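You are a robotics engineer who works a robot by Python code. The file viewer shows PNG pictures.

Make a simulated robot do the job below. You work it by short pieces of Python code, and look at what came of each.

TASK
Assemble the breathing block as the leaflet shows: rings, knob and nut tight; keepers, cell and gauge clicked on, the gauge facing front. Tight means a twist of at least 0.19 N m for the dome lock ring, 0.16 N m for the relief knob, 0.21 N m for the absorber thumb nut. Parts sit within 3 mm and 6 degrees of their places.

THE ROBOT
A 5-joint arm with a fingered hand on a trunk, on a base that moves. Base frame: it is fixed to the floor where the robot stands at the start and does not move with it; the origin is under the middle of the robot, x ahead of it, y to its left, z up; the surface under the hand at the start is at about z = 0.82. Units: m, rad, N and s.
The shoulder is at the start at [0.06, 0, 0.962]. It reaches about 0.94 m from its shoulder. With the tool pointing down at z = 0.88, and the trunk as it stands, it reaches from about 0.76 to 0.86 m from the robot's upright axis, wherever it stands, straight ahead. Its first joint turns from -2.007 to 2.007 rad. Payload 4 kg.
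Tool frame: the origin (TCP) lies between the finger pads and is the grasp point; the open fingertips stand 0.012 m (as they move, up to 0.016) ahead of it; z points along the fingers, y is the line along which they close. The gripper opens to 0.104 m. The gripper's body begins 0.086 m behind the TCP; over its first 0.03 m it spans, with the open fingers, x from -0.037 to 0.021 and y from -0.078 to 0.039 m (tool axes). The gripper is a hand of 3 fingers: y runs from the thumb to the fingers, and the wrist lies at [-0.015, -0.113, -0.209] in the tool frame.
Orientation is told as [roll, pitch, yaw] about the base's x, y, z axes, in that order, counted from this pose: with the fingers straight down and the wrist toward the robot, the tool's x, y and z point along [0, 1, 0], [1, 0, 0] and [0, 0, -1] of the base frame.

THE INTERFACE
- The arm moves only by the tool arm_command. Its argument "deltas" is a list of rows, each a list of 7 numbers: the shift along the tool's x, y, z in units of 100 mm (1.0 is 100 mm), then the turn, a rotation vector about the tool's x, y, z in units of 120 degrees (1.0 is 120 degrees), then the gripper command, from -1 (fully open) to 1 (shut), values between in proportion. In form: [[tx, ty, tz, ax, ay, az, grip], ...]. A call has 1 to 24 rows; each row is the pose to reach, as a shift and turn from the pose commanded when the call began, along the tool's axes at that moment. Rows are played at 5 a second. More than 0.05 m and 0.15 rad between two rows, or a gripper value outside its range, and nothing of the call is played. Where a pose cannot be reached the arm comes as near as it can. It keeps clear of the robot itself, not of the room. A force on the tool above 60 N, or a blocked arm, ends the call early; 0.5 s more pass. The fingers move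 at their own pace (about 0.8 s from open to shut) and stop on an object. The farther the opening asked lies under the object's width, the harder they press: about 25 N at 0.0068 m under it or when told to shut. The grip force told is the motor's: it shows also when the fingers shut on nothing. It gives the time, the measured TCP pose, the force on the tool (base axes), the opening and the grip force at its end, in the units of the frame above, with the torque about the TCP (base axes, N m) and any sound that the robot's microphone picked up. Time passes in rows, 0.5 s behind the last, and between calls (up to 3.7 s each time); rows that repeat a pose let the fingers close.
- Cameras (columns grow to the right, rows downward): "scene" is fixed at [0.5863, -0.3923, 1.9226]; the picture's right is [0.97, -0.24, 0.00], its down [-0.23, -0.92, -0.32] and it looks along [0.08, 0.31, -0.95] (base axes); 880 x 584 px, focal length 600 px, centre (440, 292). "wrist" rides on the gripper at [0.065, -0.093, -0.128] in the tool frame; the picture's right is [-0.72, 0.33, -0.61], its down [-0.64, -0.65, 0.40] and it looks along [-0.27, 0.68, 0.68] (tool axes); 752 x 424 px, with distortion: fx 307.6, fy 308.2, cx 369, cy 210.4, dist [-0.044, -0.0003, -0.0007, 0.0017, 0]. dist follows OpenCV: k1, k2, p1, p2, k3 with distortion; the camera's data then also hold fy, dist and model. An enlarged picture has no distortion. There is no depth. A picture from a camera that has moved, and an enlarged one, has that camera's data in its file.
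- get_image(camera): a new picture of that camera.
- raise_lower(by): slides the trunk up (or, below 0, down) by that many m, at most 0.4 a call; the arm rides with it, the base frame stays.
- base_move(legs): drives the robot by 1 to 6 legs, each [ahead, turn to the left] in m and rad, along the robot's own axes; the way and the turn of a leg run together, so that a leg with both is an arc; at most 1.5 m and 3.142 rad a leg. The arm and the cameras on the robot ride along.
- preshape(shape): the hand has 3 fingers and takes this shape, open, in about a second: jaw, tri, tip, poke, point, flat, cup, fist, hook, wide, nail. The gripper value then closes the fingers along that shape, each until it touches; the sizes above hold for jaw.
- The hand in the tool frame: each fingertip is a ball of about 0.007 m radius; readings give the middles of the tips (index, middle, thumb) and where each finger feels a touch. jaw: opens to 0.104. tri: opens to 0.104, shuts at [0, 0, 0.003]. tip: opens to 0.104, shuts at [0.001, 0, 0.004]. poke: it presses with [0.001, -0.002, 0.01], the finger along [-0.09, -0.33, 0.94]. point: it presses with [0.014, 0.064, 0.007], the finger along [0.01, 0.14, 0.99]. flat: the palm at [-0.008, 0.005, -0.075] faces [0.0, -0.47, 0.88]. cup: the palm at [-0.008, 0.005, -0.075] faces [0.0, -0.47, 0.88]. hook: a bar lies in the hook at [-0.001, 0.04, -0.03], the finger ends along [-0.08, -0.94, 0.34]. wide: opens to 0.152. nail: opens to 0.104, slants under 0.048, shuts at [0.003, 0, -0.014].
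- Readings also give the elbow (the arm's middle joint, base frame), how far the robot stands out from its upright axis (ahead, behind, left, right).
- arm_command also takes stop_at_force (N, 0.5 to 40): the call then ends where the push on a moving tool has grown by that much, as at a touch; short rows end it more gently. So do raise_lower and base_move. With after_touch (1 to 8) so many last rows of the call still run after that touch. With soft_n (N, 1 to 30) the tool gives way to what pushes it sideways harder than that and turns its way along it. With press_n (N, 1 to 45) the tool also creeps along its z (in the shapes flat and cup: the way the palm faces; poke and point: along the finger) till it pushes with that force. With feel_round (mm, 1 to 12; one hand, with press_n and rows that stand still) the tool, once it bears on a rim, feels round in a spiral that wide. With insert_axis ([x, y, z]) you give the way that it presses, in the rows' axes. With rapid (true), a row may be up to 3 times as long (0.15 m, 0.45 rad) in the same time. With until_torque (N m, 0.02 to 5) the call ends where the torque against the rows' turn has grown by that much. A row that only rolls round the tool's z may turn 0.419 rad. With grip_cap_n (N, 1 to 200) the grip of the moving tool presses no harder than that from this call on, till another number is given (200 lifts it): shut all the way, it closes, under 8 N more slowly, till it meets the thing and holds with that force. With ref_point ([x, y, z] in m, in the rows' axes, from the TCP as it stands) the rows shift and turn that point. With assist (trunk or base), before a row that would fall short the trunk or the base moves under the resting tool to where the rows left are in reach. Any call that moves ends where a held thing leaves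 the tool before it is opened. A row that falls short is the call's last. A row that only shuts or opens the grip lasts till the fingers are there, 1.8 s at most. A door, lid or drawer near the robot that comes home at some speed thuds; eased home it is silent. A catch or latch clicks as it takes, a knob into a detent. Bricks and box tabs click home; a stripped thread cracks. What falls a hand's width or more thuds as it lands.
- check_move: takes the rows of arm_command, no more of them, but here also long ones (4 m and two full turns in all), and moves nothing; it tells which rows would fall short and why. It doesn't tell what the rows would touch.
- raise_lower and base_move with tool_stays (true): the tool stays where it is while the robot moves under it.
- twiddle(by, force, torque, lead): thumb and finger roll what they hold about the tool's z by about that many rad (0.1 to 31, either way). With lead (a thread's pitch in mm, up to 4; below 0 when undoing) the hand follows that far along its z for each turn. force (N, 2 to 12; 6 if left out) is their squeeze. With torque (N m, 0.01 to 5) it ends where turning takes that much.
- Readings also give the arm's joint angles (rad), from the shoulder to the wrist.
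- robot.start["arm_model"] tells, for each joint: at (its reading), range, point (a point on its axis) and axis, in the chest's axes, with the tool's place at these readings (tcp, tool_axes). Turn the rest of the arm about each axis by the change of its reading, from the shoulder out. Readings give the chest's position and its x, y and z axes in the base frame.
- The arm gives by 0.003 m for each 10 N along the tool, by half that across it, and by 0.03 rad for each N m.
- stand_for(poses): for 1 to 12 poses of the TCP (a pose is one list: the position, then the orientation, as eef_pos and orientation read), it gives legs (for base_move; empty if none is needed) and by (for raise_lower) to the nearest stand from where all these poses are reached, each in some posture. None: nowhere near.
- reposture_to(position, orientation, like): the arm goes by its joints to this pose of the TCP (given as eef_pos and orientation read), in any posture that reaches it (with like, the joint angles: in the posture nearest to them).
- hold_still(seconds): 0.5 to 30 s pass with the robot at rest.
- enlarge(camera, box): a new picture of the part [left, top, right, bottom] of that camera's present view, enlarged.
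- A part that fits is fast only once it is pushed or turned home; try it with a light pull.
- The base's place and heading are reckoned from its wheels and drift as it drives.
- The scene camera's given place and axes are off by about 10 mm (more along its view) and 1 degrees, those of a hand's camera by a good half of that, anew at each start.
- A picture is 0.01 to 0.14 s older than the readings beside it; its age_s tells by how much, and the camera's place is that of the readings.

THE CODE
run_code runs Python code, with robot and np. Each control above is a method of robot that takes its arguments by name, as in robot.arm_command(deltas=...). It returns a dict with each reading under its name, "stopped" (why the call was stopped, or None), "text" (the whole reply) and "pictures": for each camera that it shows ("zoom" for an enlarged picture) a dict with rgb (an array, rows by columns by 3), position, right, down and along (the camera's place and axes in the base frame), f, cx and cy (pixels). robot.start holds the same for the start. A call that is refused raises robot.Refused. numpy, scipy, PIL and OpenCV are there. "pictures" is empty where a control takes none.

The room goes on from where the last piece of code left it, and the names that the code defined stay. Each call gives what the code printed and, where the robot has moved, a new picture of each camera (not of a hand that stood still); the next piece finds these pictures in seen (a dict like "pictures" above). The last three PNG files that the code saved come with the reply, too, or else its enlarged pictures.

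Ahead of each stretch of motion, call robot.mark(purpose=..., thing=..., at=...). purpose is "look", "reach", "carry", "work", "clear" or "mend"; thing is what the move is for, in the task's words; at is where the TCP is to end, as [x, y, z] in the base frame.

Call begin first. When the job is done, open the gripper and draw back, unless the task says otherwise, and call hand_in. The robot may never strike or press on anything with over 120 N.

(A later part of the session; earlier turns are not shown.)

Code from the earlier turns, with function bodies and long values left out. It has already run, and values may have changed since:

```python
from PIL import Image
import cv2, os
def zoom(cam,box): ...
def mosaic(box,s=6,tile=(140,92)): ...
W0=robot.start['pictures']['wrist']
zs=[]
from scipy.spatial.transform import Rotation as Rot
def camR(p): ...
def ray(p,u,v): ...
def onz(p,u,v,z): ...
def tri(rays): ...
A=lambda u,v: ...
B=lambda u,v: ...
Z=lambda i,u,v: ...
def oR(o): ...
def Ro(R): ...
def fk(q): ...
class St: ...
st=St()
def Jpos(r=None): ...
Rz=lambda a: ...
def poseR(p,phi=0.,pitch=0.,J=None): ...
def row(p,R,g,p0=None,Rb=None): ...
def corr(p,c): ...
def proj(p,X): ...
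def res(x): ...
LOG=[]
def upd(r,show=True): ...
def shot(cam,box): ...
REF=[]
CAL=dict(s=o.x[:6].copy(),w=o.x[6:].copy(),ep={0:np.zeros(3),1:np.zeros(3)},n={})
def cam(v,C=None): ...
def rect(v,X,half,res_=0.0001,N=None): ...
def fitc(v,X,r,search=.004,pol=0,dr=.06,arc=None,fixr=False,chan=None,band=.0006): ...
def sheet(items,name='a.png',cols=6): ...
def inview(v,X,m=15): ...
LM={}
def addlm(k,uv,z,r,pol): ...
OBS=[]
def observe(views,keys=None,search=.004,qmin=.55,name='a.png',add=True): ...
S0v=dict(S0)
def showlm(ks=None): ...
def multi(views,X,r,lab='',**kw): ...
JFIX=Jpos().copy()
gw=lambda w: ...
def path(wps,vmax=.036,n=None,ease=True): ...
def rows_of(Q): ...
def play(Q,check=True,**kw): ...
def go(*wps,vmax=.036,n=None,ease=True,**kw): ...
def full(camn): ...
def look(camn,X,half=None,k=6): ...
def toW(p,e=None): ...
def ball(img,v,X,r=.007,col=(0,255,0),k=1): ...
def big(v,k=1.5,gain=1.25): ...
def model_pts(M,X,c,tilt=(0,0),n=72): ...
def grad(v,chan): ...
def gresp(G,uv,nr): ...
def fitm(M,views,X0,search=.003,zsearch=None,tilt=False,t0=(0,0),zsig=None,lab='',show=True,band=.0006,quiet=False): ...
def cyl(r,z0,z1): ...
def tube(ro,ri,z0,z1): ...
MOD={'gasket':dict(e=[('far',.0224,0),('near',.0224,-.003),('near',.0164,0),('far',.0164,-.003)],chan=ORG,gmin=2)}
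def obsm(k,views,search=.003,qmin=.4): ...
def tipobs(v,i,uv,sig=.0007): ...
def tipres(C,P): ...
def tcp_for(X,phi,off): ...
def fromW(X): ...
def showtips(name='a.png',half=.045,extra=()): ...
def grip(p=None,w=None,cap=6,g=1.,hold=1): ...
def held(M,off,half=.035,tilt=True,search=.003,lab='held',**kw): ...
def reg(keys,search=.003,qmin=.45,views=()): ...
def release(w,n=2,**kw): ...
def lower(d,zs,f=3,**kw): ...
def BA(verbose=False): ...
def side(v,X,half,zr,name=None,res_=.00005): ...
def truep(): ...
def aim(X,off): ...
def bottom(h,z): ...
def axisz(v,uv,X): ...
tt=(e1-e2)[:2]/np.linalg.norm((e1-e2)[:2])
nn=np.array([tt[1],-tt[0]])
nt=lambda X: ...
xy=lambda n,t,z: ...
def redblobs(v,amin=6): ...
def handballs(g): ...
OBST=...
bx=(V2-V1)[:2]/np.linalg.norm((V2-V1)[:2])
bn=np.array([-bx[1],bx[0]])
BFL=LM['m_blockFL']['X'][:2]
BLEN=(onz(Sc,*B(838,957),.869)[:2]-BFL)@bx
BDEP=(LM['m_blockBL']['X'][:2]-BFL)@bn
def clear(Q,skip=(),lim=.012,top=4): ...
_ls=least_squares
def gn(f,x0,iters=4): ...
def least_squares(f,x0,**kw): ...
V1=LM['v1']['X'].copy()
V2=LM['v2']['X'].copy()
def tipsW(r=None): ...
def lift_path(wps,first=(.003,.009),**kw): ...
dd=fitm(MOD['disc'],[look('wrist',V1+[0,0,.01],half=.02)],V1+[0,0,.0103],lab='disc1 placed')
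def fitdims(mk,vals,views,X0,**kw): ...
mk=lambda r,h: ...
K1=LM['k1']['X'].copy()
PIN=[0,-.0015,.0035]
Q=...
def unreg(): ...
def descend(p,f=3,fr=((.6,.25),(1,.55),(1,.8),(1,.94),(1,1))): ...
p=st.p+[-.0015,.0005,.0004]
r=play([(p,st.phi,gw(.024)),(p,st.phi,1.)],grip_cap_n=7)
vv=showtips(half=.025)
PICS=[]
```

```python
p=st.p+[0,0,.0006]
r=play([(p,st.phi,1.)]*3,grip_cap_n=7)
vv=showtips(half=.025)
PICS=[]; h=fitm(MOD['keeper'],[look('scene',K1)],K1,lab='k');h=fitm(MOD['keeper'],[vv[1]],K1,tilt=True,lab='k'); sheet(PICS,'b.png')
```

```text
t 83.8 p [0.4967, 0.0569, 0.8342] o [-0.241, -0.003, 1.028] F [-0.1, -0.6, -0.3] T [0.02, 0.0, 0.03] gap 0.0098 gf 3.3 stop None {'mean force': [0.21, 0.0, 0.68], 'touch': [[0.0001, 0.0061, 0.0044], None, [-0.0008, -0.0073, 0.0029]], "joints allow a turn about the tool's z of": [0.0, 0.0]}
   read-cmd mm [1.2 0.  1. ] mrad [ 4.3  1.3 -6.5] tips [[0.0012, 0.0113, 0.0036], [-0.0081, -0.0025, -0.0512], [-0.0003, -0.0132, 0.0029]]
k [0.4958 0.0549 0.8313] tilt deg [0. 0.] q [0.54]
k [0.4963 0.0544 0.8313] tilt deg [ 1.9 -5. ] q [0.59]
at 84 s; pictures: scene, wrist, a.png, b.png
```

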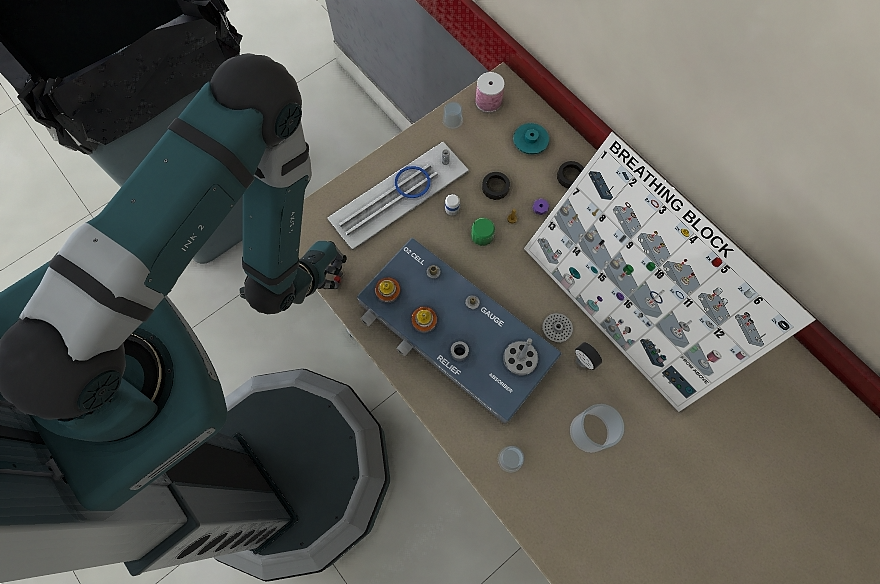

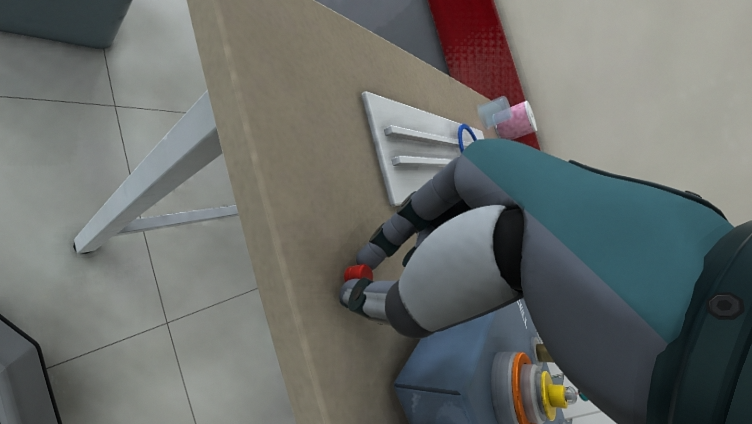

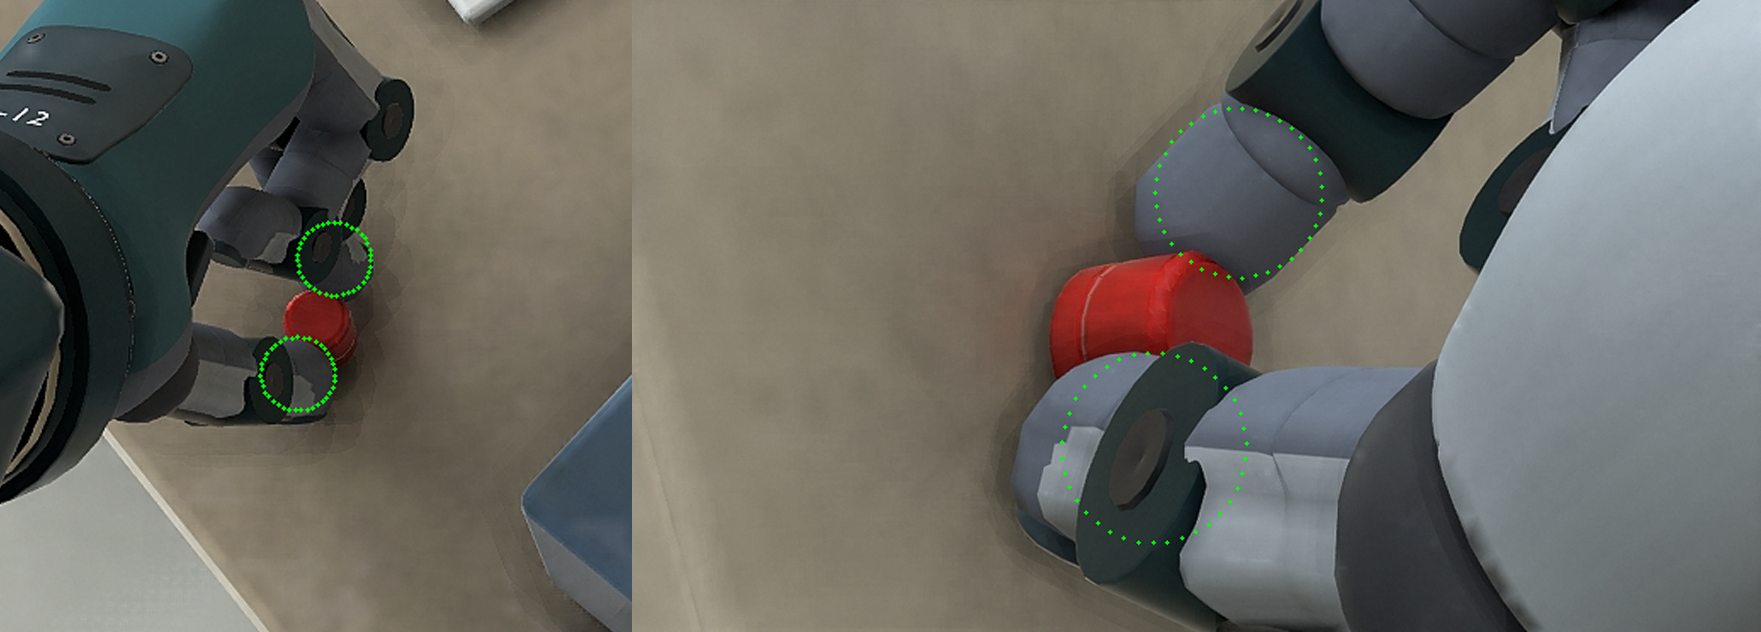

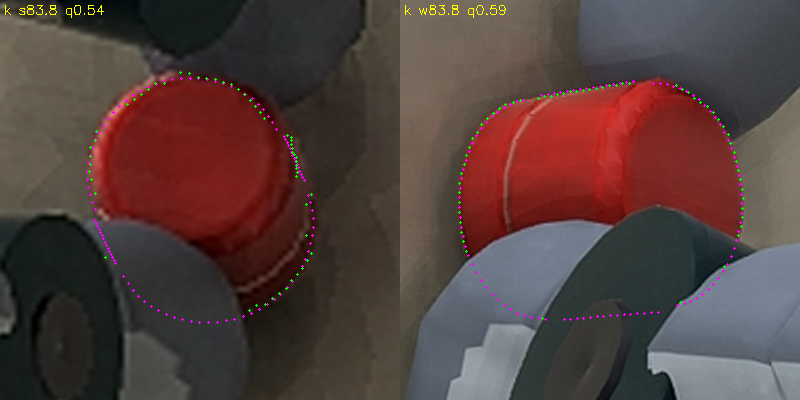

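```python
v79=[m['v'] for m in OBS if m['k']=='k1' and m['v']['t']==79.9][0]
mk=lambda r,h,c,g:dict(e=[('far',r-c*.3,-c*.45),('side',r,-h+.001,-.0015),('near',r-.0001,-h+.0003),('near',r,-g)],gmin=1.5)
b=fitdims(mk,[(r_,h_,c_,g_) for r_ in(.0064,.0065) for h_ in(.0115,.012) for c_ in(.0008,.0014) for g_ in(.0082,.0086,.009)],[v79,REF[0]],K1,search=.0006)
MOD['keeper']=mk(*b[1]); KH=b[1][1]; PICS=[]; fitm(MOD['keeper'],[v79],b[2]['X'],tilt=True,search=.0006,lab='upright')
off=np.array([0,-.001,.0015]); BIAS=np.array([0,0,.0003])
p=tcp_for([V1[0],V1[1],.9265],-14,off)-BIAS
robot.mark(purpose='carry',thing='first red keeper',at=list(p-[0,0,.009]))
Q=lift_path([(np.r_[st.p[:2],.915],None,None),([.55,.02,.942],None,None),(np.r_[p[:2],.942],None,None),(p,None,None)],vmax=.024,first=(.002,.007))
r=play(Q)
LM['d2p']=dict(X=V2+[0,0,.0103],M='disc',r=.012); LM['d2p']['X']=fitm(MOD['disc'],[look('scene',V2)],LM['d2p']['X'],lab='d2')['X']
if not r['stopped']:
    reg(['d1p','d2p']); h,vv=held('keeper',off,half=.02); print(h['X']-V1,bottom(h,-KH)-V1); sheet(PICS,'a.png',cols=3)
```

```text
best 0.8156028368794326 (0.0064, 0.012, 0.0014, 0.0082) [0.4968 0.0555 0.832 ]
upright [0.4969 0.0555 0.832 ] tilt deg [-0.2  0.6] q [0.77]
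t 86.8 p [0.5867, -0.0123, 0.9276] o [-0.244, 0.002, 0.734] F [-0.6, 0.3, -0.4] T [0.0, -0.01, 0.01] gap 0.0085 gf 3.5 stop None {'touch': [[0.0, 0.0059, 0.0037], None, [-0.0014, -0.007, 0.0029]], "joints allow a turn about the tool's z of": [0.0, 0.0]}
   read-cmd mm [ 0.5 -1.9 -0.1] mrad [-1.1  1.7 -2.9] tips [[0.0012, 0.0113, 0.0036], [-0.0089, -0.0033, -0.0531], [-0.0003, -0.0132, 0.0029]]
d2 [ 0.637  -0.0844  0.9049] tilt deg [0. 0.] q [0.84]
reg [ 0.2  1.5 -0.3 -0.4 -0.4  1.9] [('d1p', np.float64(0.1)), ('d2p', np.float64(0.1))]
  true-cmd mm [ 0.6 -0.4 -0.4]
held [ 0.5854 -0.013   0.9266] tilt deg [0.2 1.4] q [0.48 0.57]
[-0.0004 -0.0017  0.032 ] [-0.0007 -0.0017  0.02  ]
at 87 s; pictures: scene, wrist, a.png
```

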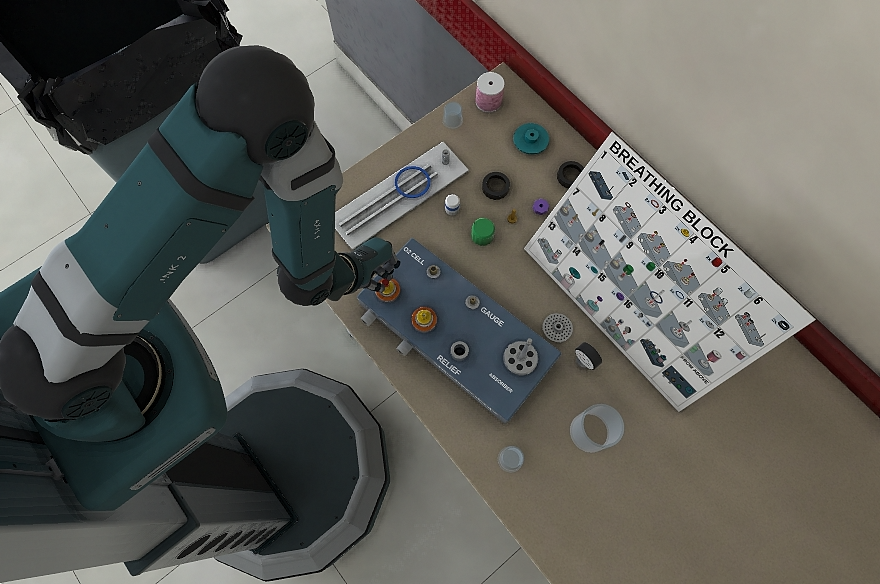

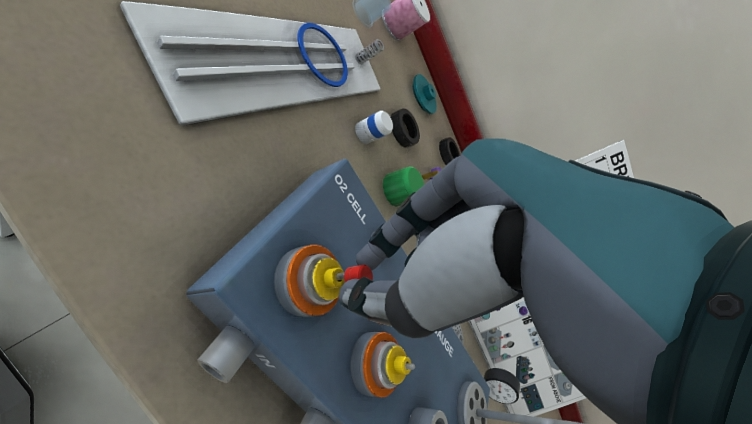

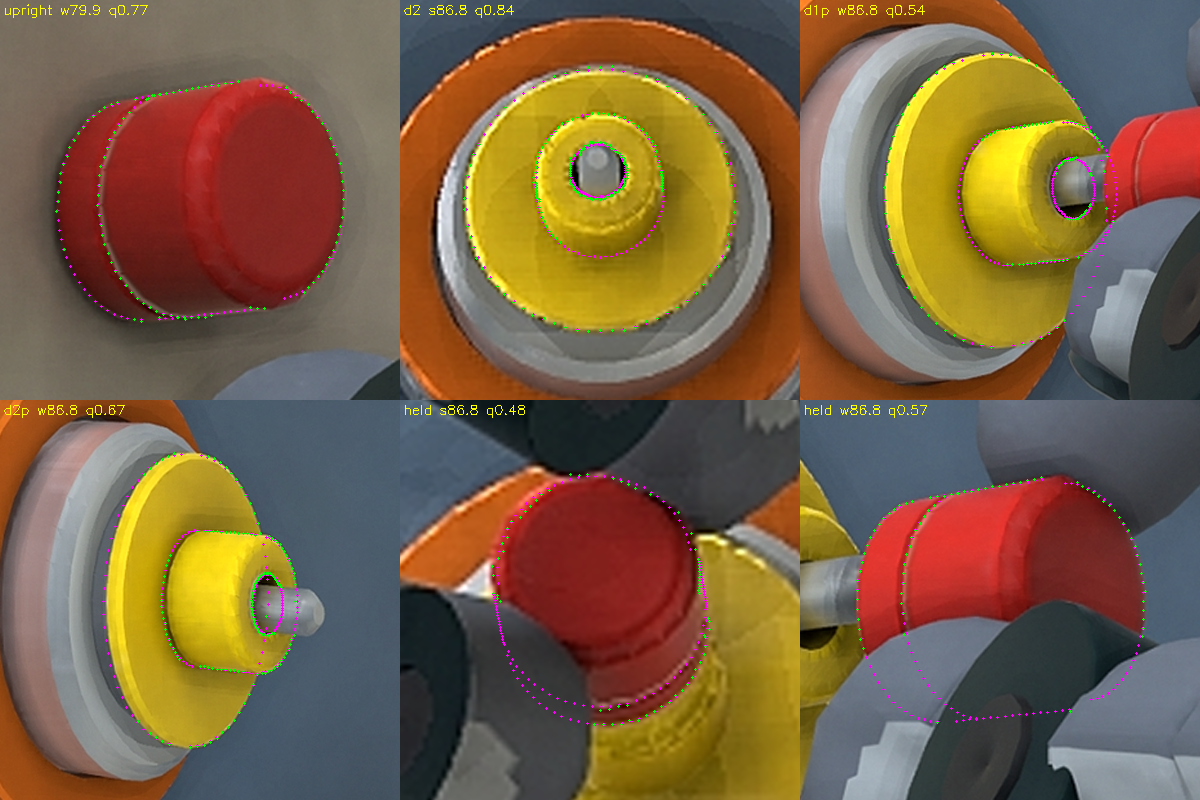

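```python
def play(Q,check=True,**kw):
    for i in range(0,len(Q),24):
        q=Q[i:i+24]; rows=rows_of(q); b0=truep()-st.p
        if check:
            c=robot.check_move(deltas=rows)
            if 'every row is in reach' not in c['text']: print('NOT PLAYED',c['text']); return None
        start=st.p.copy(); r=upd(robot.arm_command(deltas=rows,**kw),show=False)
        print('t',r['t'],'p',r['eef_pos'],'F',r.get('mean force',r['force']),'T',r['torque'],'gap',r['finger_gap'],'gf',r['gripper_force'],'touch',r.get('touch'),{k:v for k,v in r.items() if k not in robot.start and k not in('pictures','touch','mean force',"joints allow a turn about the tool's z of")})
        st.p,st.phi,st.g=np.array(q[-1][0]),q[-1][1],q[-1][2]
        if r['stopped'] or any(k in kw for k in('press_n','soft_n','feel_round')):
            if r['stopped']:
                P=np.array([start]+[x[0] for x in q]); u=np.linspace(0,len(q),400); PP=np.array([np.interp(u,np.arange(len(P)),P[:,k]) for k in range(3)]).T
                j=np.linalg.norm(PP-st.pm,axis=1).argmin(); st.phi=q[min(int(u[j]),len(q)-1)][1]
            st.p=PP[j] if r['stopped'] and "row's line" in r['stopped'] else st.pm.copy()
            st.R=poseR(st.p,st.phi,J=JFIX); return r
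        st.R=poseR(st.p,st.phi,J=JFIX); print('   read-cmd mm',np.round((st.pm-st.p)*1e3,1))
    return r
def trim(M,h,target,zb,dz,lms,half=.02,**kw):
    d=target-bottom(h,zb); p0=st.p.copy(); r=go((st.p+[d[0],d[1],dz],None,None),n=2)
    reg(lms); X=h['X']+(st.p-p0); vs=[look('scene',X),look('wrist',X,half=half)]
    h=fitm(MOD[M],vs,X,search=.002,tilt=True,t0=h['t'],lab='held',**kw); d=target-bottom(h,zb); print('left to trim mm',np.round(d*1e3,1)); return h,d
def remeasure(M,X,lms,half=.02,search=.003,**kw):
    reg(lms); vs=[look('scene',X),look('wrist',X,half=half)]
    return fitm(MOD[M],vs,X,search=search,tilt=True,lab='now',**kw)
PICS=[]; h,d=trim('keeper',h,V1,-KH,-.0025,['d1p','d2p'])
if np.hypot(*d[:2])<.0009:
    p0=st.p.copy(); r=lower(d*.8,[.001,.002,.003,.004,.005,.006,.007],f=3)
    h=remeasure('keeper',h['X']+st.p-p0,['d2p']); print(h['X']-V1)
sheet(PICS,'a.png',cols=4)
```

```text
t 87.5 p [0.5871, -0.0093, 0.9261] F [-1.1, -0.1, -0.7] T [0.0, 0.01, 0.01] gap 0.0085 gf 2.6 touch [[0.0001, 0.0064, 0.0042], None, [-0.0013, -0.0068, 0.003]] {}
   read-cmd mm [ 0.2 -0.6  0.9]
reg [-0.   0.8 -0.3 -0.1 -0.1  1. ] [('d1p', np.float64(0.06)), ('d2p', np.float64(0.05))]
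  true-cmd mm [0.1 0.2 0.6]
held [ 0.586  -0.0117  0.9244] tilt deg [0.4 1.7] q [0.5  0.57]
left to trim mm [  0.1   0.3 -17.8]
t 89.7 p [0.5863, -0.0107, 0.9194] F [0.4, -0.3, 0.1] T [0.04, 0.01, 0.02] gap 0.0114 gf 3.9 touch [[0.0, 0.0054, 0.0036], None, [0.0002, -0.0071, 0.0032]] {'heard': 'snap', 'stopped in row 7': "the force on the tool changed by as much as was asked; the commanded pose now lies on the row's line, as far along as the tool got"}
reg [-0.1  0.9 -0.2  0.2  0.1  0.1] [('d2p', np.float64(0.02))]
  true-cmd mm [-0.8 -1.3 -0.2]
now [ 0.5857 -0.0114  0.9187] tilt deg [ 0.7 -0.2] q [0.45 0.57]
[-0.     -0.0001  0.0241]
at 90 s; pictures: scene, wrist, a.png
```

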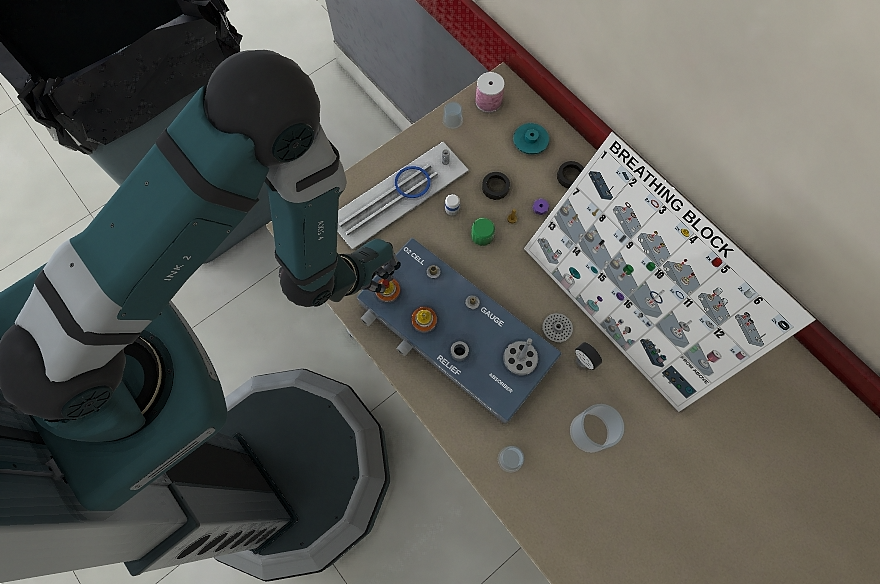

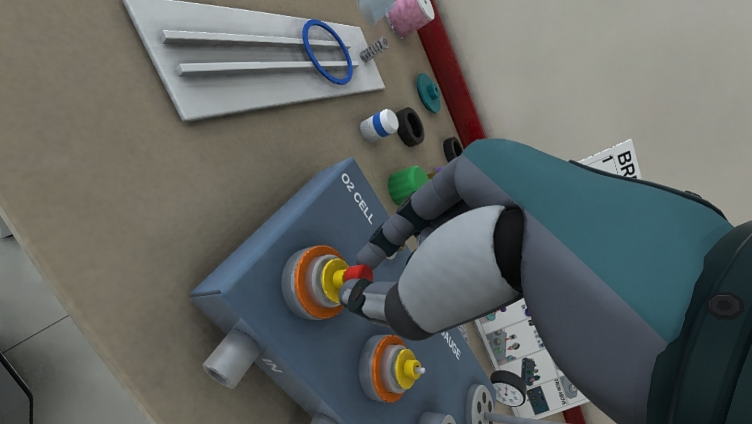

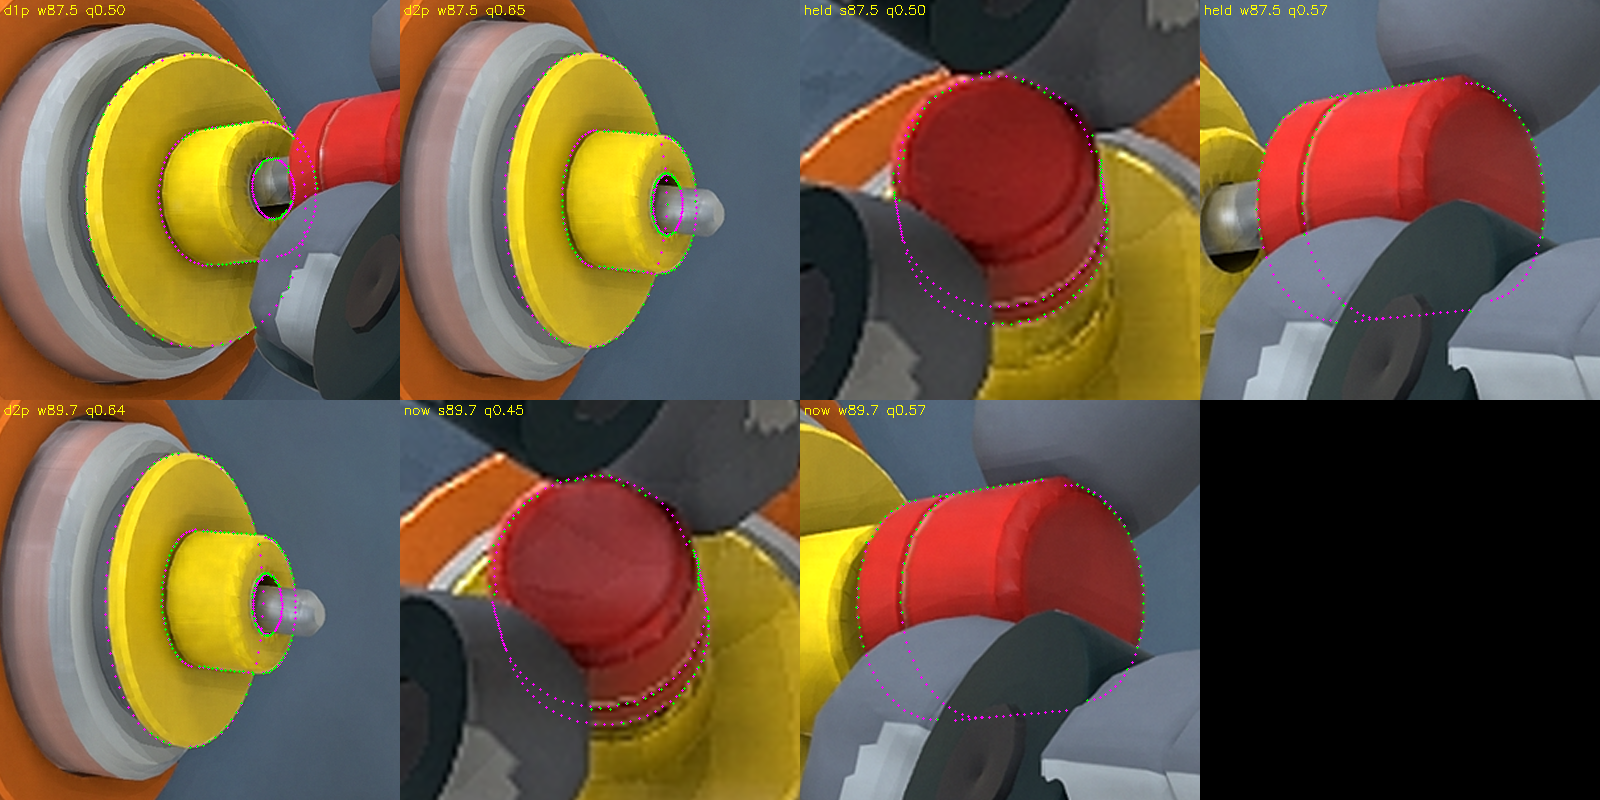

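```python
robot.mark(purpose='work',thing='first red keeper: light pull',at=list(st.p+[0,0,.002]))
r=play([(st.p+[0,0,z],st.phi,1.) for z in(.0007,.0014,.002,.002,.002)],stop_at_force=2)
PICS=[]; h2=remeasure('keeper',h['X'],['d2p']); print(h2['X']-V1,h2['X']-h['X']); sheet(PICS,'a.png',cols=4)
```

```text
t 91.1 p [0.5859, -0.0106, 0.921] F [-0.8, 0.6, -0.1] T [0.0, 0.02, -0.02] gap 0.0073 gf 4.1 touch [[-0.0004, 0.0047, 0.0049], None, [0.0002, -0.0073, 0.0022]] {'stopped in row 4': "the force on the tool changed by as much as was asked; the commanded pose now lies on the row's line, as far along as the tool got"}
reg [-0.8  0.5 -0.5  0.4  0.3 -0.1] [('d2p', np.float64(0.03))]
  true-cmd mm [-2.  -1.6 -0.5]
now [ 0.5857 -0.0112  0.9186] tilt deg [ 0.9 -0.5] q [0.39 0.57]
[0.     0.0002 0.024 ] [ 0.      0.0003 -0.0001]
at 91 s; pictures: scene, wrist, a.png
```

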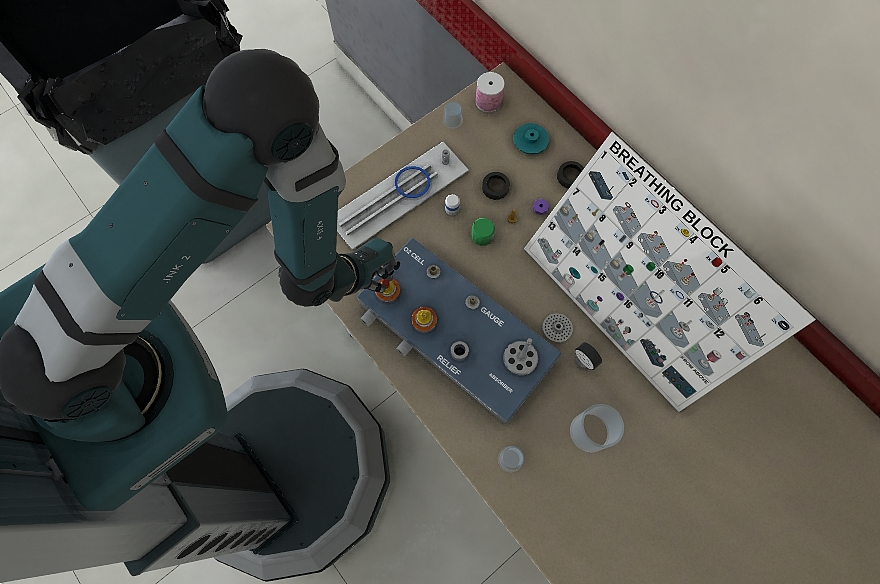

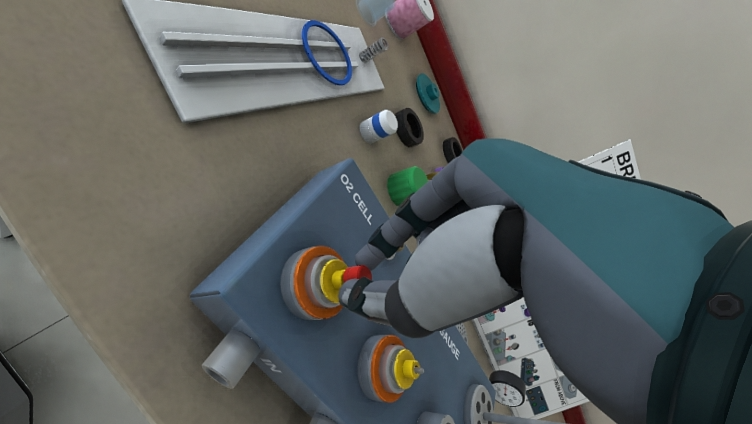

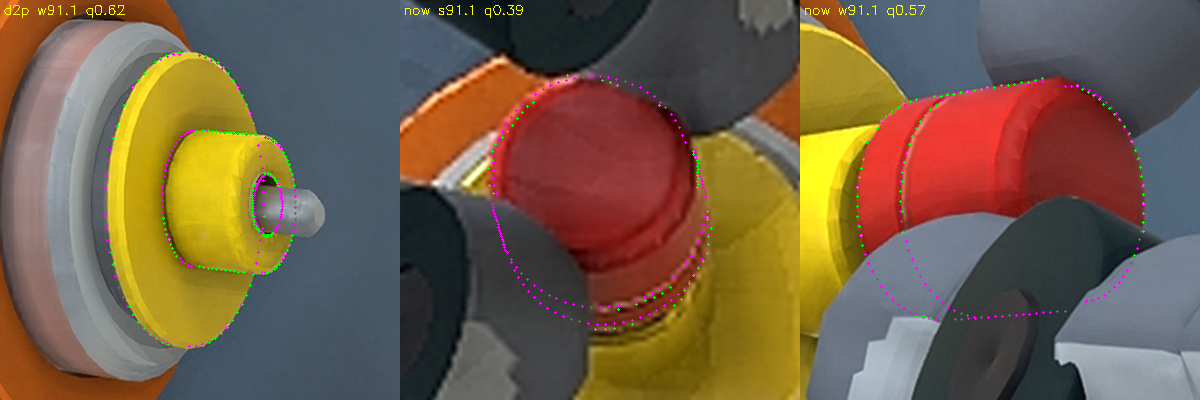

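```python
W0v=dict(W0); W0v.update(cam='wrist',epoch=0,t=0.,r=zs[0]['r'])
cw=full('wrist'); Rt0=oR(cw['r']['orientation']); CP=Rt0.T@(np.array(cw['position'])-cw['r']['eef_pos']); CR=Rt0.T@camR(cw)
def wview(p,R):
    Rc=R@CR; return dict(position=p+R@CP,right=Rc[:,0],down=Rc[:,1],along=Rc[:,2],f=307.6,cx=369.,cy=210.4)
HM=np.zeros((424,752),np.uint8); cv2.fillPoly(HM,[np.array([(355,250),(400,185),(470,135),(580,155),(752,215),(752,424),(600,424),(520,310),(420,360),(370,400),(300,405),(328,300)])],1)
def wvis(c,P):
    Y=(P-c['position'])@camR(c); x,y=Y[:,0]/Y[:,2],Y[:,1]/Y[:,2]; r2=x*x+y*y; d=1-.044*r2-.0003*r2*r2; u,v=369+307.6*x*d,210.4+308.2*y*d
    ok=(Y[:,2]>0)&(r2<3)&(u>3)&(u<748)&(v>3)&(v<420); ok[ok]=HM[v[ok].astype(int),u[ok].astype(int)]==0; return ok
def leafblock(o,P):
    o=nt(o); Pn=np.c_[P[:,:2]@nn,P[:,:2]@tt,P[:,2]]; N=np.array([.262,0,-.147]); s=((np.array([.808,0,.822])-o)@N)/((Pn-o)@N); H=o+s[:,None]*(Pn-o)
    return (s>0)&(s<1)&(H[:,1]<-.33)&(H[:,1]>-.752)&(H[:,2]<1.085)&(H[:,2]>.8)
gn_,gt_=np.meshgrid(np.arange(1.085,.436,-.005),np.arange(.04,-1.2,-.005),indexing='ij'); PG=np.array([xy(a,b,.828) for a,b in zip(gn_.ravel(),gt_.ravel())])
Sc=cam(S0v); uv=proj(Sc,PG); visS=(uv[:,0]>0)&(uv[:,0]<880)&(uv[:,1]<584)&~leafblock(Sc['position'],PG)
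visW=np.zeros(len(PG),bool)
for L in [zs[0]['r']]+[l for l in LOG if l['t'] in(11.6,15.6,23.4,25.1,29.7,34.9,36.4,41.2,43.3,50.4,57.3,59.6,73.0,75.4,86.8)]:
    c=wview(np.array(L['eef_pos']),oR(L['orientation'])); visW|=wvis(c,PG)&~leafblock(c['position'],PG)&(c['position'][2]>1.0)
im=np.zeros((len(PG),3),np.uint8); im[visW]=(80,80,200); im[visS]=(200,200,200); Image.fromarray(cv2.resize(im.reshape(gn_.shape+(3,)),None,fx=4,fy=4,interpolation=0)).save('a.png')
print([(int(a),int(u),int(w),np.round(X,2)) for a,u,w,X in redblobs(W0v,2) if X[0]<1.1 and not(X[0]>.81 and X[1]<-.33)])
Image.fromarray(cv2.resize(np.clip(W0['rgb'][270:,420:640]*1.3,0,255).astype(np.uint8),None,fx=5,fy=5,interpolation=cv2.INTER_CUBIC)).save('b.png')
```

```text
[(2829, 344, 38, array([ 1.08, -0.3 ,  0.82])), (230, 160, 359, array([ 0.48, -0.16,  0.82]))]
at 91 s; pictures: a.png, b.png
```

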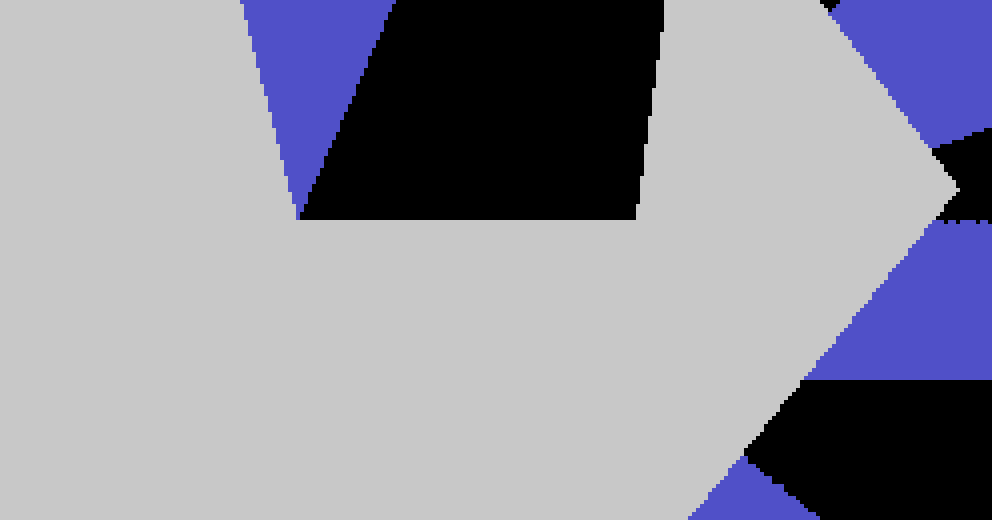

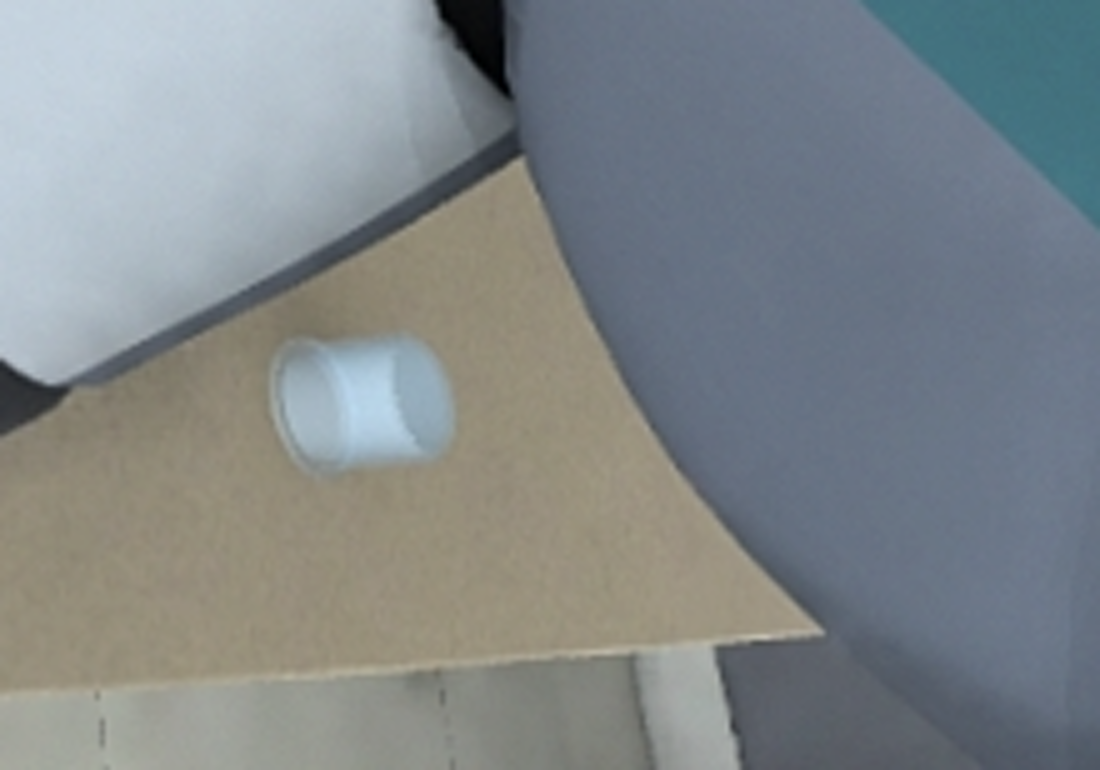

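```python
CH=np.array(st.r['chest position']); CA=np.array(st.r['chest axes']).T
def fkw(q):
    p,R=fk(q); return CH+CA@p,CA@R
strip=np.array([xy(a,b,.828) for a in(1.005,1.04,1.075) for b in np.linspace(-.4,-.78,6)])
plate=np.array([xy(a,b,.828) for a in(.86,.92,.97) for b in(-.45,-.6,-.74)])
bc=np.array([LM['cart']['X']*[1,1,0]+[.053*np.cos(a),.053*np.sin(a),.828] for a in np.radians([47,54])])
def cartblock(o,P):
    C=LM['cart']['X']; out=[]
    for X in P:
        s=np.linspace(0,.4,80)[:,None]; Y=X+s*(o-X); out.append(((np.hypot(*(Y-C)[:,:2].T)<.024)&(Y[:,2]<.883)).any())
    return np.array(out)
rng=np.random.default_rng(0); q0=np.array(st.r['joint angles']); res_=[]
for i in range(9000):
    q=np.array([rng.uniform(-.55,0),rng.uniform(.9,1.7),0,rng.uniform(.35,1.5),0,rng.uniform(-.9,.7),rng.uniform(-1.6,1.6)])
    p,R=fkw(q)
    if p[2]<.93 or p[2]>1.2 or nt(p)[0]>1.0: continue
    c=wview(p,R); o_=c['position']
    a=(wvis(c,strip)&~leafblock(o_,strip)).mean()
    if a<.9: continue
    b_=(wvis(c,plate)&~leafblock(o_,plate)).mean(); d=(wvis(c,bc)&~cartblock(o_,bc)).mean()
    res_.append((a+.3*b_+.3*d-.15*np.abs(q-q0).sum(),a,b_,d,q,p,R))
res_.sort(key=lambda x:-x[0])
for s,a,b_,d,q,p,R in res_[:10]:
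    g=R.T@[0,0,-1]; print(round(s,2),round(a,2),round(b_,2),d,np.round(q,2),'tcp',nt(p),'phi',round(np.degrees(np.arcsin(-g[0]))),'pitch',round(np.degrees(np.arctan2(-g[1],g[2]))),'cam',nt(wview(p,R)['position']))
```

```text
0.54 1.0 0.22 1.0 [-0.19  1.39  0.    0.63  0.    0.61  1.26] tcp [ 0.924  -0.068   1.0178] phi 27 pitch -27 cam [ 0.9011 -0.0561  1.1858]
0.26 0.94 0.33 0.0 [-0.13  1.52  0.    0.66  0.    0.27  1.28] tcp [ 0.946  -0.1101  0.9486] phi 38 pitch -24 cam [ 0.894  -0.1024  1.1103]
0.22 0.94 0.33 0.0 [-0.25  1.28  0.    0.69  0.    0.45  1.5 ] tcp [ 0.9576 -0.0059  1.1083] phi 41 pitch -34 cam [ 0.9057 -0.0196  1.2696]
0.21 0.94 0.11 0.0 [-0.12  1.47  0.    0.65  0.    0.61  0.89] tcp [ 0.8896 -0.1305  0.9429] phi 18 pitch -22 cam [ 0.8726 -0.0947  1.1082]
at 91 s; pictures: none, as the robot has not moved
```

```python
def clearR(PR,g,skip=(),verbose=True):
    out={}
    for p,R in PR:
        for nm,c,rad in handballs(g):
            X=toW(np.array(p)+R@np.array(c))[0]; D={}
            for k,(C,r_,zt) in OBST.items(): D[k]=np.hypot(max(0,np.hypot(*(X-C)[:2])-r_),max(0,X[2]-zt))
            a,b=(X[:2]-BFL)@bx,(X[:2]-BFL)@bn; D['block']=np.linalg.norm([max(0,-a,a-BLEN),max(0,-b,b-BDEP),max(0,X[2]-.869)])
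            n_,t_,z_=nt(X); e=np.array([.147,.262]); s=np.clip((np.array([n_-.808,z_-.822])@e)/(e@e),0,1)
            D['leaflet']=np.linalg.norm([n_-.808-s*e[0],z_-.822-s*e[1],max(0,t_+.332,-.752-t_)]); D['wall']=1.085-n_
            for k,d in D.items():
                if k not in skip and d-rad<out.get(k,(9,))[0]: out[k]=(round(float(d-rad),3),nm)
    if verbose: print('clearance',sorted(out.items(),key=lambda x:x[1][0])[:4])
    return min(v[0] for v in out.values())
strip2=np.array([xy(a,b,.828) for a in(.985,1.03,1.085) for b in np.linspace(-.38,-.82,6)])
def score(q):
    p,R=fkw(q)
    if p[2]<.95 or nt(p)[0]>.99 or q[3]<.42 or abs(q[5])>1.8 or abs(q[6])>2.7: return (-9,)
    c=wview(p,R); o_=c['position']; a=(wvis(c,strip2)&~leafblock(o_,strip2)).mean()
    b_=(wvis(c,plate)&~leafblock(o_,plate)).mean(); d=(wvis(c,bc)&~cartblock(o_,bc)).mean()
    return (1.5*a+.5*b_+.3*d-.12*np.abs(q-q0).sum(),a,b_,d,q,p,R)
pop=[r_[4] for r_ in res_]+[np.array([-.2,1.4,0,.6,0,rng.uniform(-.8,1.),rng.uniform(.5,2.6)]) for _ in range(300)]
pop=sorted([score(q) for q in pop],key=lambda x:-x[0])[:25]
for it in range(14):
    new=[score(s[4]+rng.normal(size=7)*[.06,.08,0,.1,0,.15,.2]) for s in pop for _ in range(12) if len(s)>1]
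    pop=sorted(pop+new,key=lambda x:-x[0])[:25]
for s,a,b_,d,q,p,R in pop[:25:5]:
    g=R.T@[0,0,-1]; print(round(s,2),round(a,2),round(b_,2),d,np.round(q,2),'tcp',nt(p),'cam',nt(wview(p,R)['position'])); clearR([(p,R)],gw(.05))
```

```text
1.38 1.0 0.56 1.0 [-0.18  1.48  0.    0.56  0.    0.77  1.2 ] tcp [ 0.8877 -0.0795  0.9686] cam [ 0.8912 -0.0594  1.1373]
clearance [('cart', (0.099, 'itip')), ('dome1', (0.109, 'itip')), ('lid', (0.113, 'itip')), ('spring', (0.118, 'itip'))]
1.32 0.94 0.56 1.0 [-0.24  1.38  0.    0.71  0.    0.69  1.26] tcp [ 0.8755 -0.033   0.99  ] cam [ 0.8752 -0.017   1.1592]
clearance [('cart', (0.103, 'itip')), ('dome1', (0.107, 'itip')), ('spring', (0.129, 'itip')), ('lid', (0.153, 'itip'))]
1.3 0.94 0.56 1.0 [-0.22  1.46  0.    0.56  0.    0.9   1.04] tcp [ 0.8517 -0.0556  0.9724] cam [ 0.8667 -0.0224  1.1384]
clearance [('dome1', (0.098, 'itip')), ('spring', (0.098, 'itip')), ('cart', (0.111, 'itip')), ('lid', (0.141, 'i2'))]
1.28 0.94 0.44 1.0 [-0.18  1.42  0.    0.67  0.    0.7   1.16] tcp [ 0.8839 -0.0798  0.9742] cam [ 0.8826 -0.0579  1.1428]
clearance [('cart', (0.105, 'itip')), ('dome1', (0.114, 'itip')), ('lid', (0.12, 'itip')), ('spring', (0.121, 'itip'))]
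1.27 0.89 0.67 1.0 [-0.23  1.45  0.    0.58  0.    0.73  1.26] tcp [ 0.8903 -0.0415  0.9835] cam [ 0.8877 -0.0262  1.1528]
clearance [('cart', (0.092, 'itip')), ('dome1', (0.104, 'itip')), ('spring', (0.132, 'itip')), ('lid', (0.139, 'itip'))]
at 91 s; pictures: none, as the robot has not moved
```

```python
def ik(p,R,qs):
    idx=[0,1,3,5,6]
    def f(x):
        q=np.zeros(7); q[idx]=x; P,Q=fkw(q); return np.r_[P-p,.2*Rot.from_matrix(Q@R.T).as_rotvec()]
    o_=_ls(f,np.array(qs)[idx]); q=np.zeros(7); q[idx]=o_.x; return q
def setchest():
    global CH,CA,JFIX
    CH=np.array(st.r['chest position']); CA=np.array(st.r['chest axes']).T
CH=JFIX-CA@np.array([0.06,-0.0001,0])
def qpath(qa,qb,vmax=.036):
    S=[fkw(qa+(qb-qa)*u) for u in np.linspace(0,1,41)]
    d=np.r_[0,np.cumsum([max(np.linalg.norm(a[0]-b[0])/vmax,np.linalg.norm(Rot.from_matrix(a[1]@b[1].T).as_rotvec())/.12) for a,b in zip(S,S[1:])])]
    n=int(np.ceil(d[-1]+1.6)); w=np.minimum(1,np.minimum(np.arange(1,n+1)/1.5,np.arange(n,0,-1)/2.5))
    return [fkw(qa+(qb-qa)*u) for u in np.interp(np.cumsum(w)/w.sum()*d[-1],d,np.linspace(0,1,41))]
def playR(PR,g,**kw):
    gs=np.broadcast_to(g,len(PR))
    for i in range(0,len(PR),24):
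        q=PR[i:i+24]; rows=[row(p,R,float(x)) for (p,R),x in zip(q,gs[i:])]
        c=robot.check_move(deltas=rows)
        if 'every row is in reach' not in c['text']: print('NOT PLAYED',c['text']); return None
        r=upd(robot.arm_command(deltas=rows,**kw)); st.p,st.R=np.array(q[-1][0]),q[-1][1]; st.g=rows[-1][-1]
        if r['stopped']: st.p,st.R=st.pm.copy(),st.Rm.copy(); return r
    return r
robot.mark(purpose='clear',thing='first red keeper',at=list(st.p+[0,0,.04]))
r=release(.034,1)
qL=np.array([-.2,1.45,0,.6,0,.75,1.2]); pL,RL=fkw(qL)
robot.mark(purpose='look',thing='second red keeper, not visible from the front',at=list(pL))
up=[(st.p+[0,0,z],poseR(st.p+[0,0,z],st.phi,J=JFIX)) for z in(.012,.032)]+[(st.p+[.012,.008,.05],poseR(st.p+[.012,.008,.05],st.phi,J=JFIX))]
qa=ik(*up[-1],q0); PR=up+qpath(qa,qL); print(len(PR)); clearR(PR[2:],st.g)
r=playR(PR,st.g)
```

```text
t 92.3 p [0.5859, -0.0108, 0.9208] F [-0.31, 0.09, 0.24] T [-0.03, -0.05, -0.02] gap 0.0326 gf 0.1 touch None {}
   read-cmd mm [-1.1 -2.3 -0.2]
18
clearance [('v1', (0.035, 'ttip')), ('cell', (0.053, 'itip')), ('block', (0.055, 'ttip')), ('cellport', (0.062, 'ttip'))]
t 96.5 p [0.8343, 0.2997, 0.972] o [0.36, 0.491, -0.389] F [0.1, 0.0, -0.6] T [0.01, 0.0, 0.01] gap 0.0329 gf 0.1 stop None {"joints allow a turn about the tool's z of": [0.0, 0.0]}
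at 96 s; pictures: scene, wrist
```

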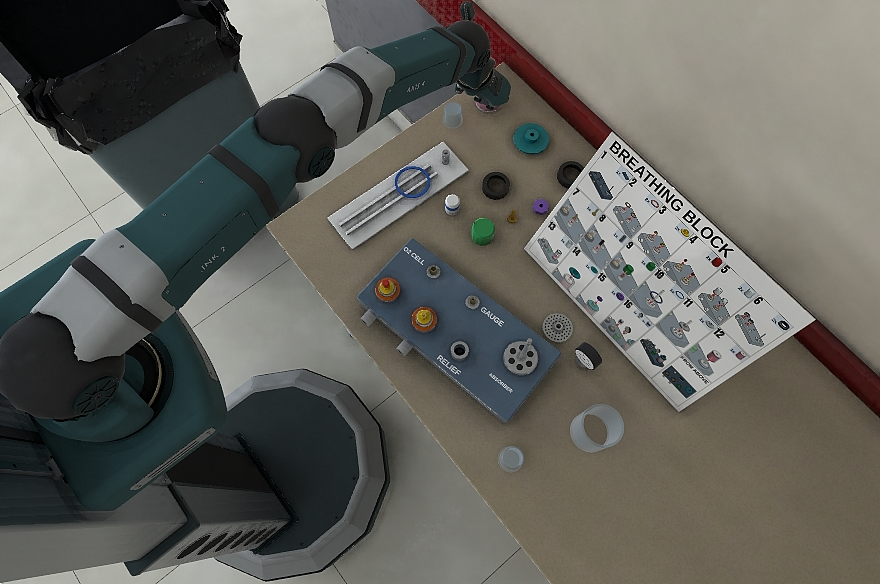

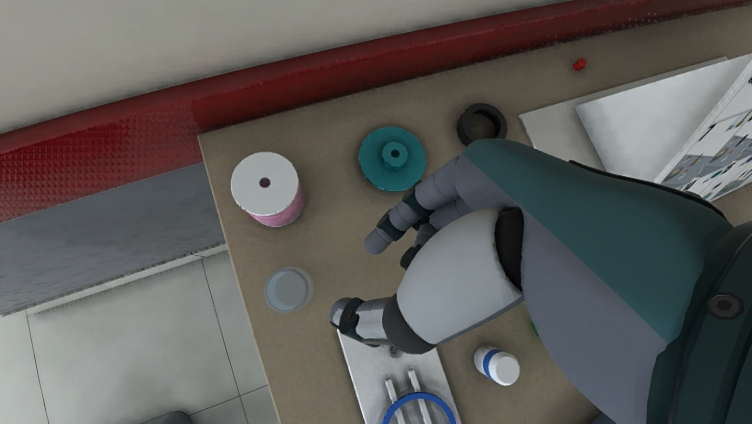

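```python
PICS=[]
for k in['lid','cart']: obsm(k,[look('wrist',LM[k]['X'],half=.02)],search=.005)
def und(u,v):
    return cv2.undistortPoints(np.array([[[u,v]]],float),np.array([[307.6,0,369],[0,308.2,210.4],[0,0,1]]),np.array([-.044,-.0003,-.0007,.0017,0]))[0,0]*307.6+[369,210.4]
BA(); wf=full('wrist'); K2=onz(cam(wf),*und(580,63),.828); print(nt(K2),CAL['n'][st.r['t']])
vk2=look('wrist',K2); k2=fitm(MOD['keeper'],[vk2],np.r_[K2[:2],.832],search=.006,lab='k2'); K2=k2['X']; print('keeper 2',K2,nt(K2)); sheet(PICS,'b.png')
vb=shot('wrist',[500,0,752,142]); Image.fromarray(big(vb,2.2,1.4)).save('a.png')
V96={k:look('wrist',X,half=.045) for k,X in dict(cart=LM['cart']['X']-[0,0,.02],lid=LM['lid']['X'],ring2=OBST['ring2'][0],dome1=OBST['dome1'][0]+[0,0,.015],cell=LM['m_cell top']['X']).items()}
vrail=shot('wrist',[130,60,400,212]); ims=[big(v,.9) for v in list(V96.values())+[vrail]]; Image.fromarray(np.vstack([np.hstack(ims[:3]),np.hstack(ims[3:])])).save('c.png')
```

```text
s [-2.  10.9 -6.4 17.5  6.1 20.3] w [ -0.4  -4.1  -3.2 -14.8  -2.3   0.1] sd [0.6 0.6 0.8 1.9 1.6 1.5] ep {0: array([-0.0021, -0.0024,  0.0013]), 1: array([0., 0., 0.])}
[ 1.0409 -0.4557  0.828 ] [-0.0004 -0.0009 -0.0003 -0.0002  0.0004  0.    ]
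k2 [1.1356 0.0071 0.832 ] tilt deg [-0. -0.] q [0.86]
keeper 2 [1.1356 0.0071 0.832 ] [ 1.0397 -0.4568  0.832 ]
at 96 s; pictures: b.png, a.png
```

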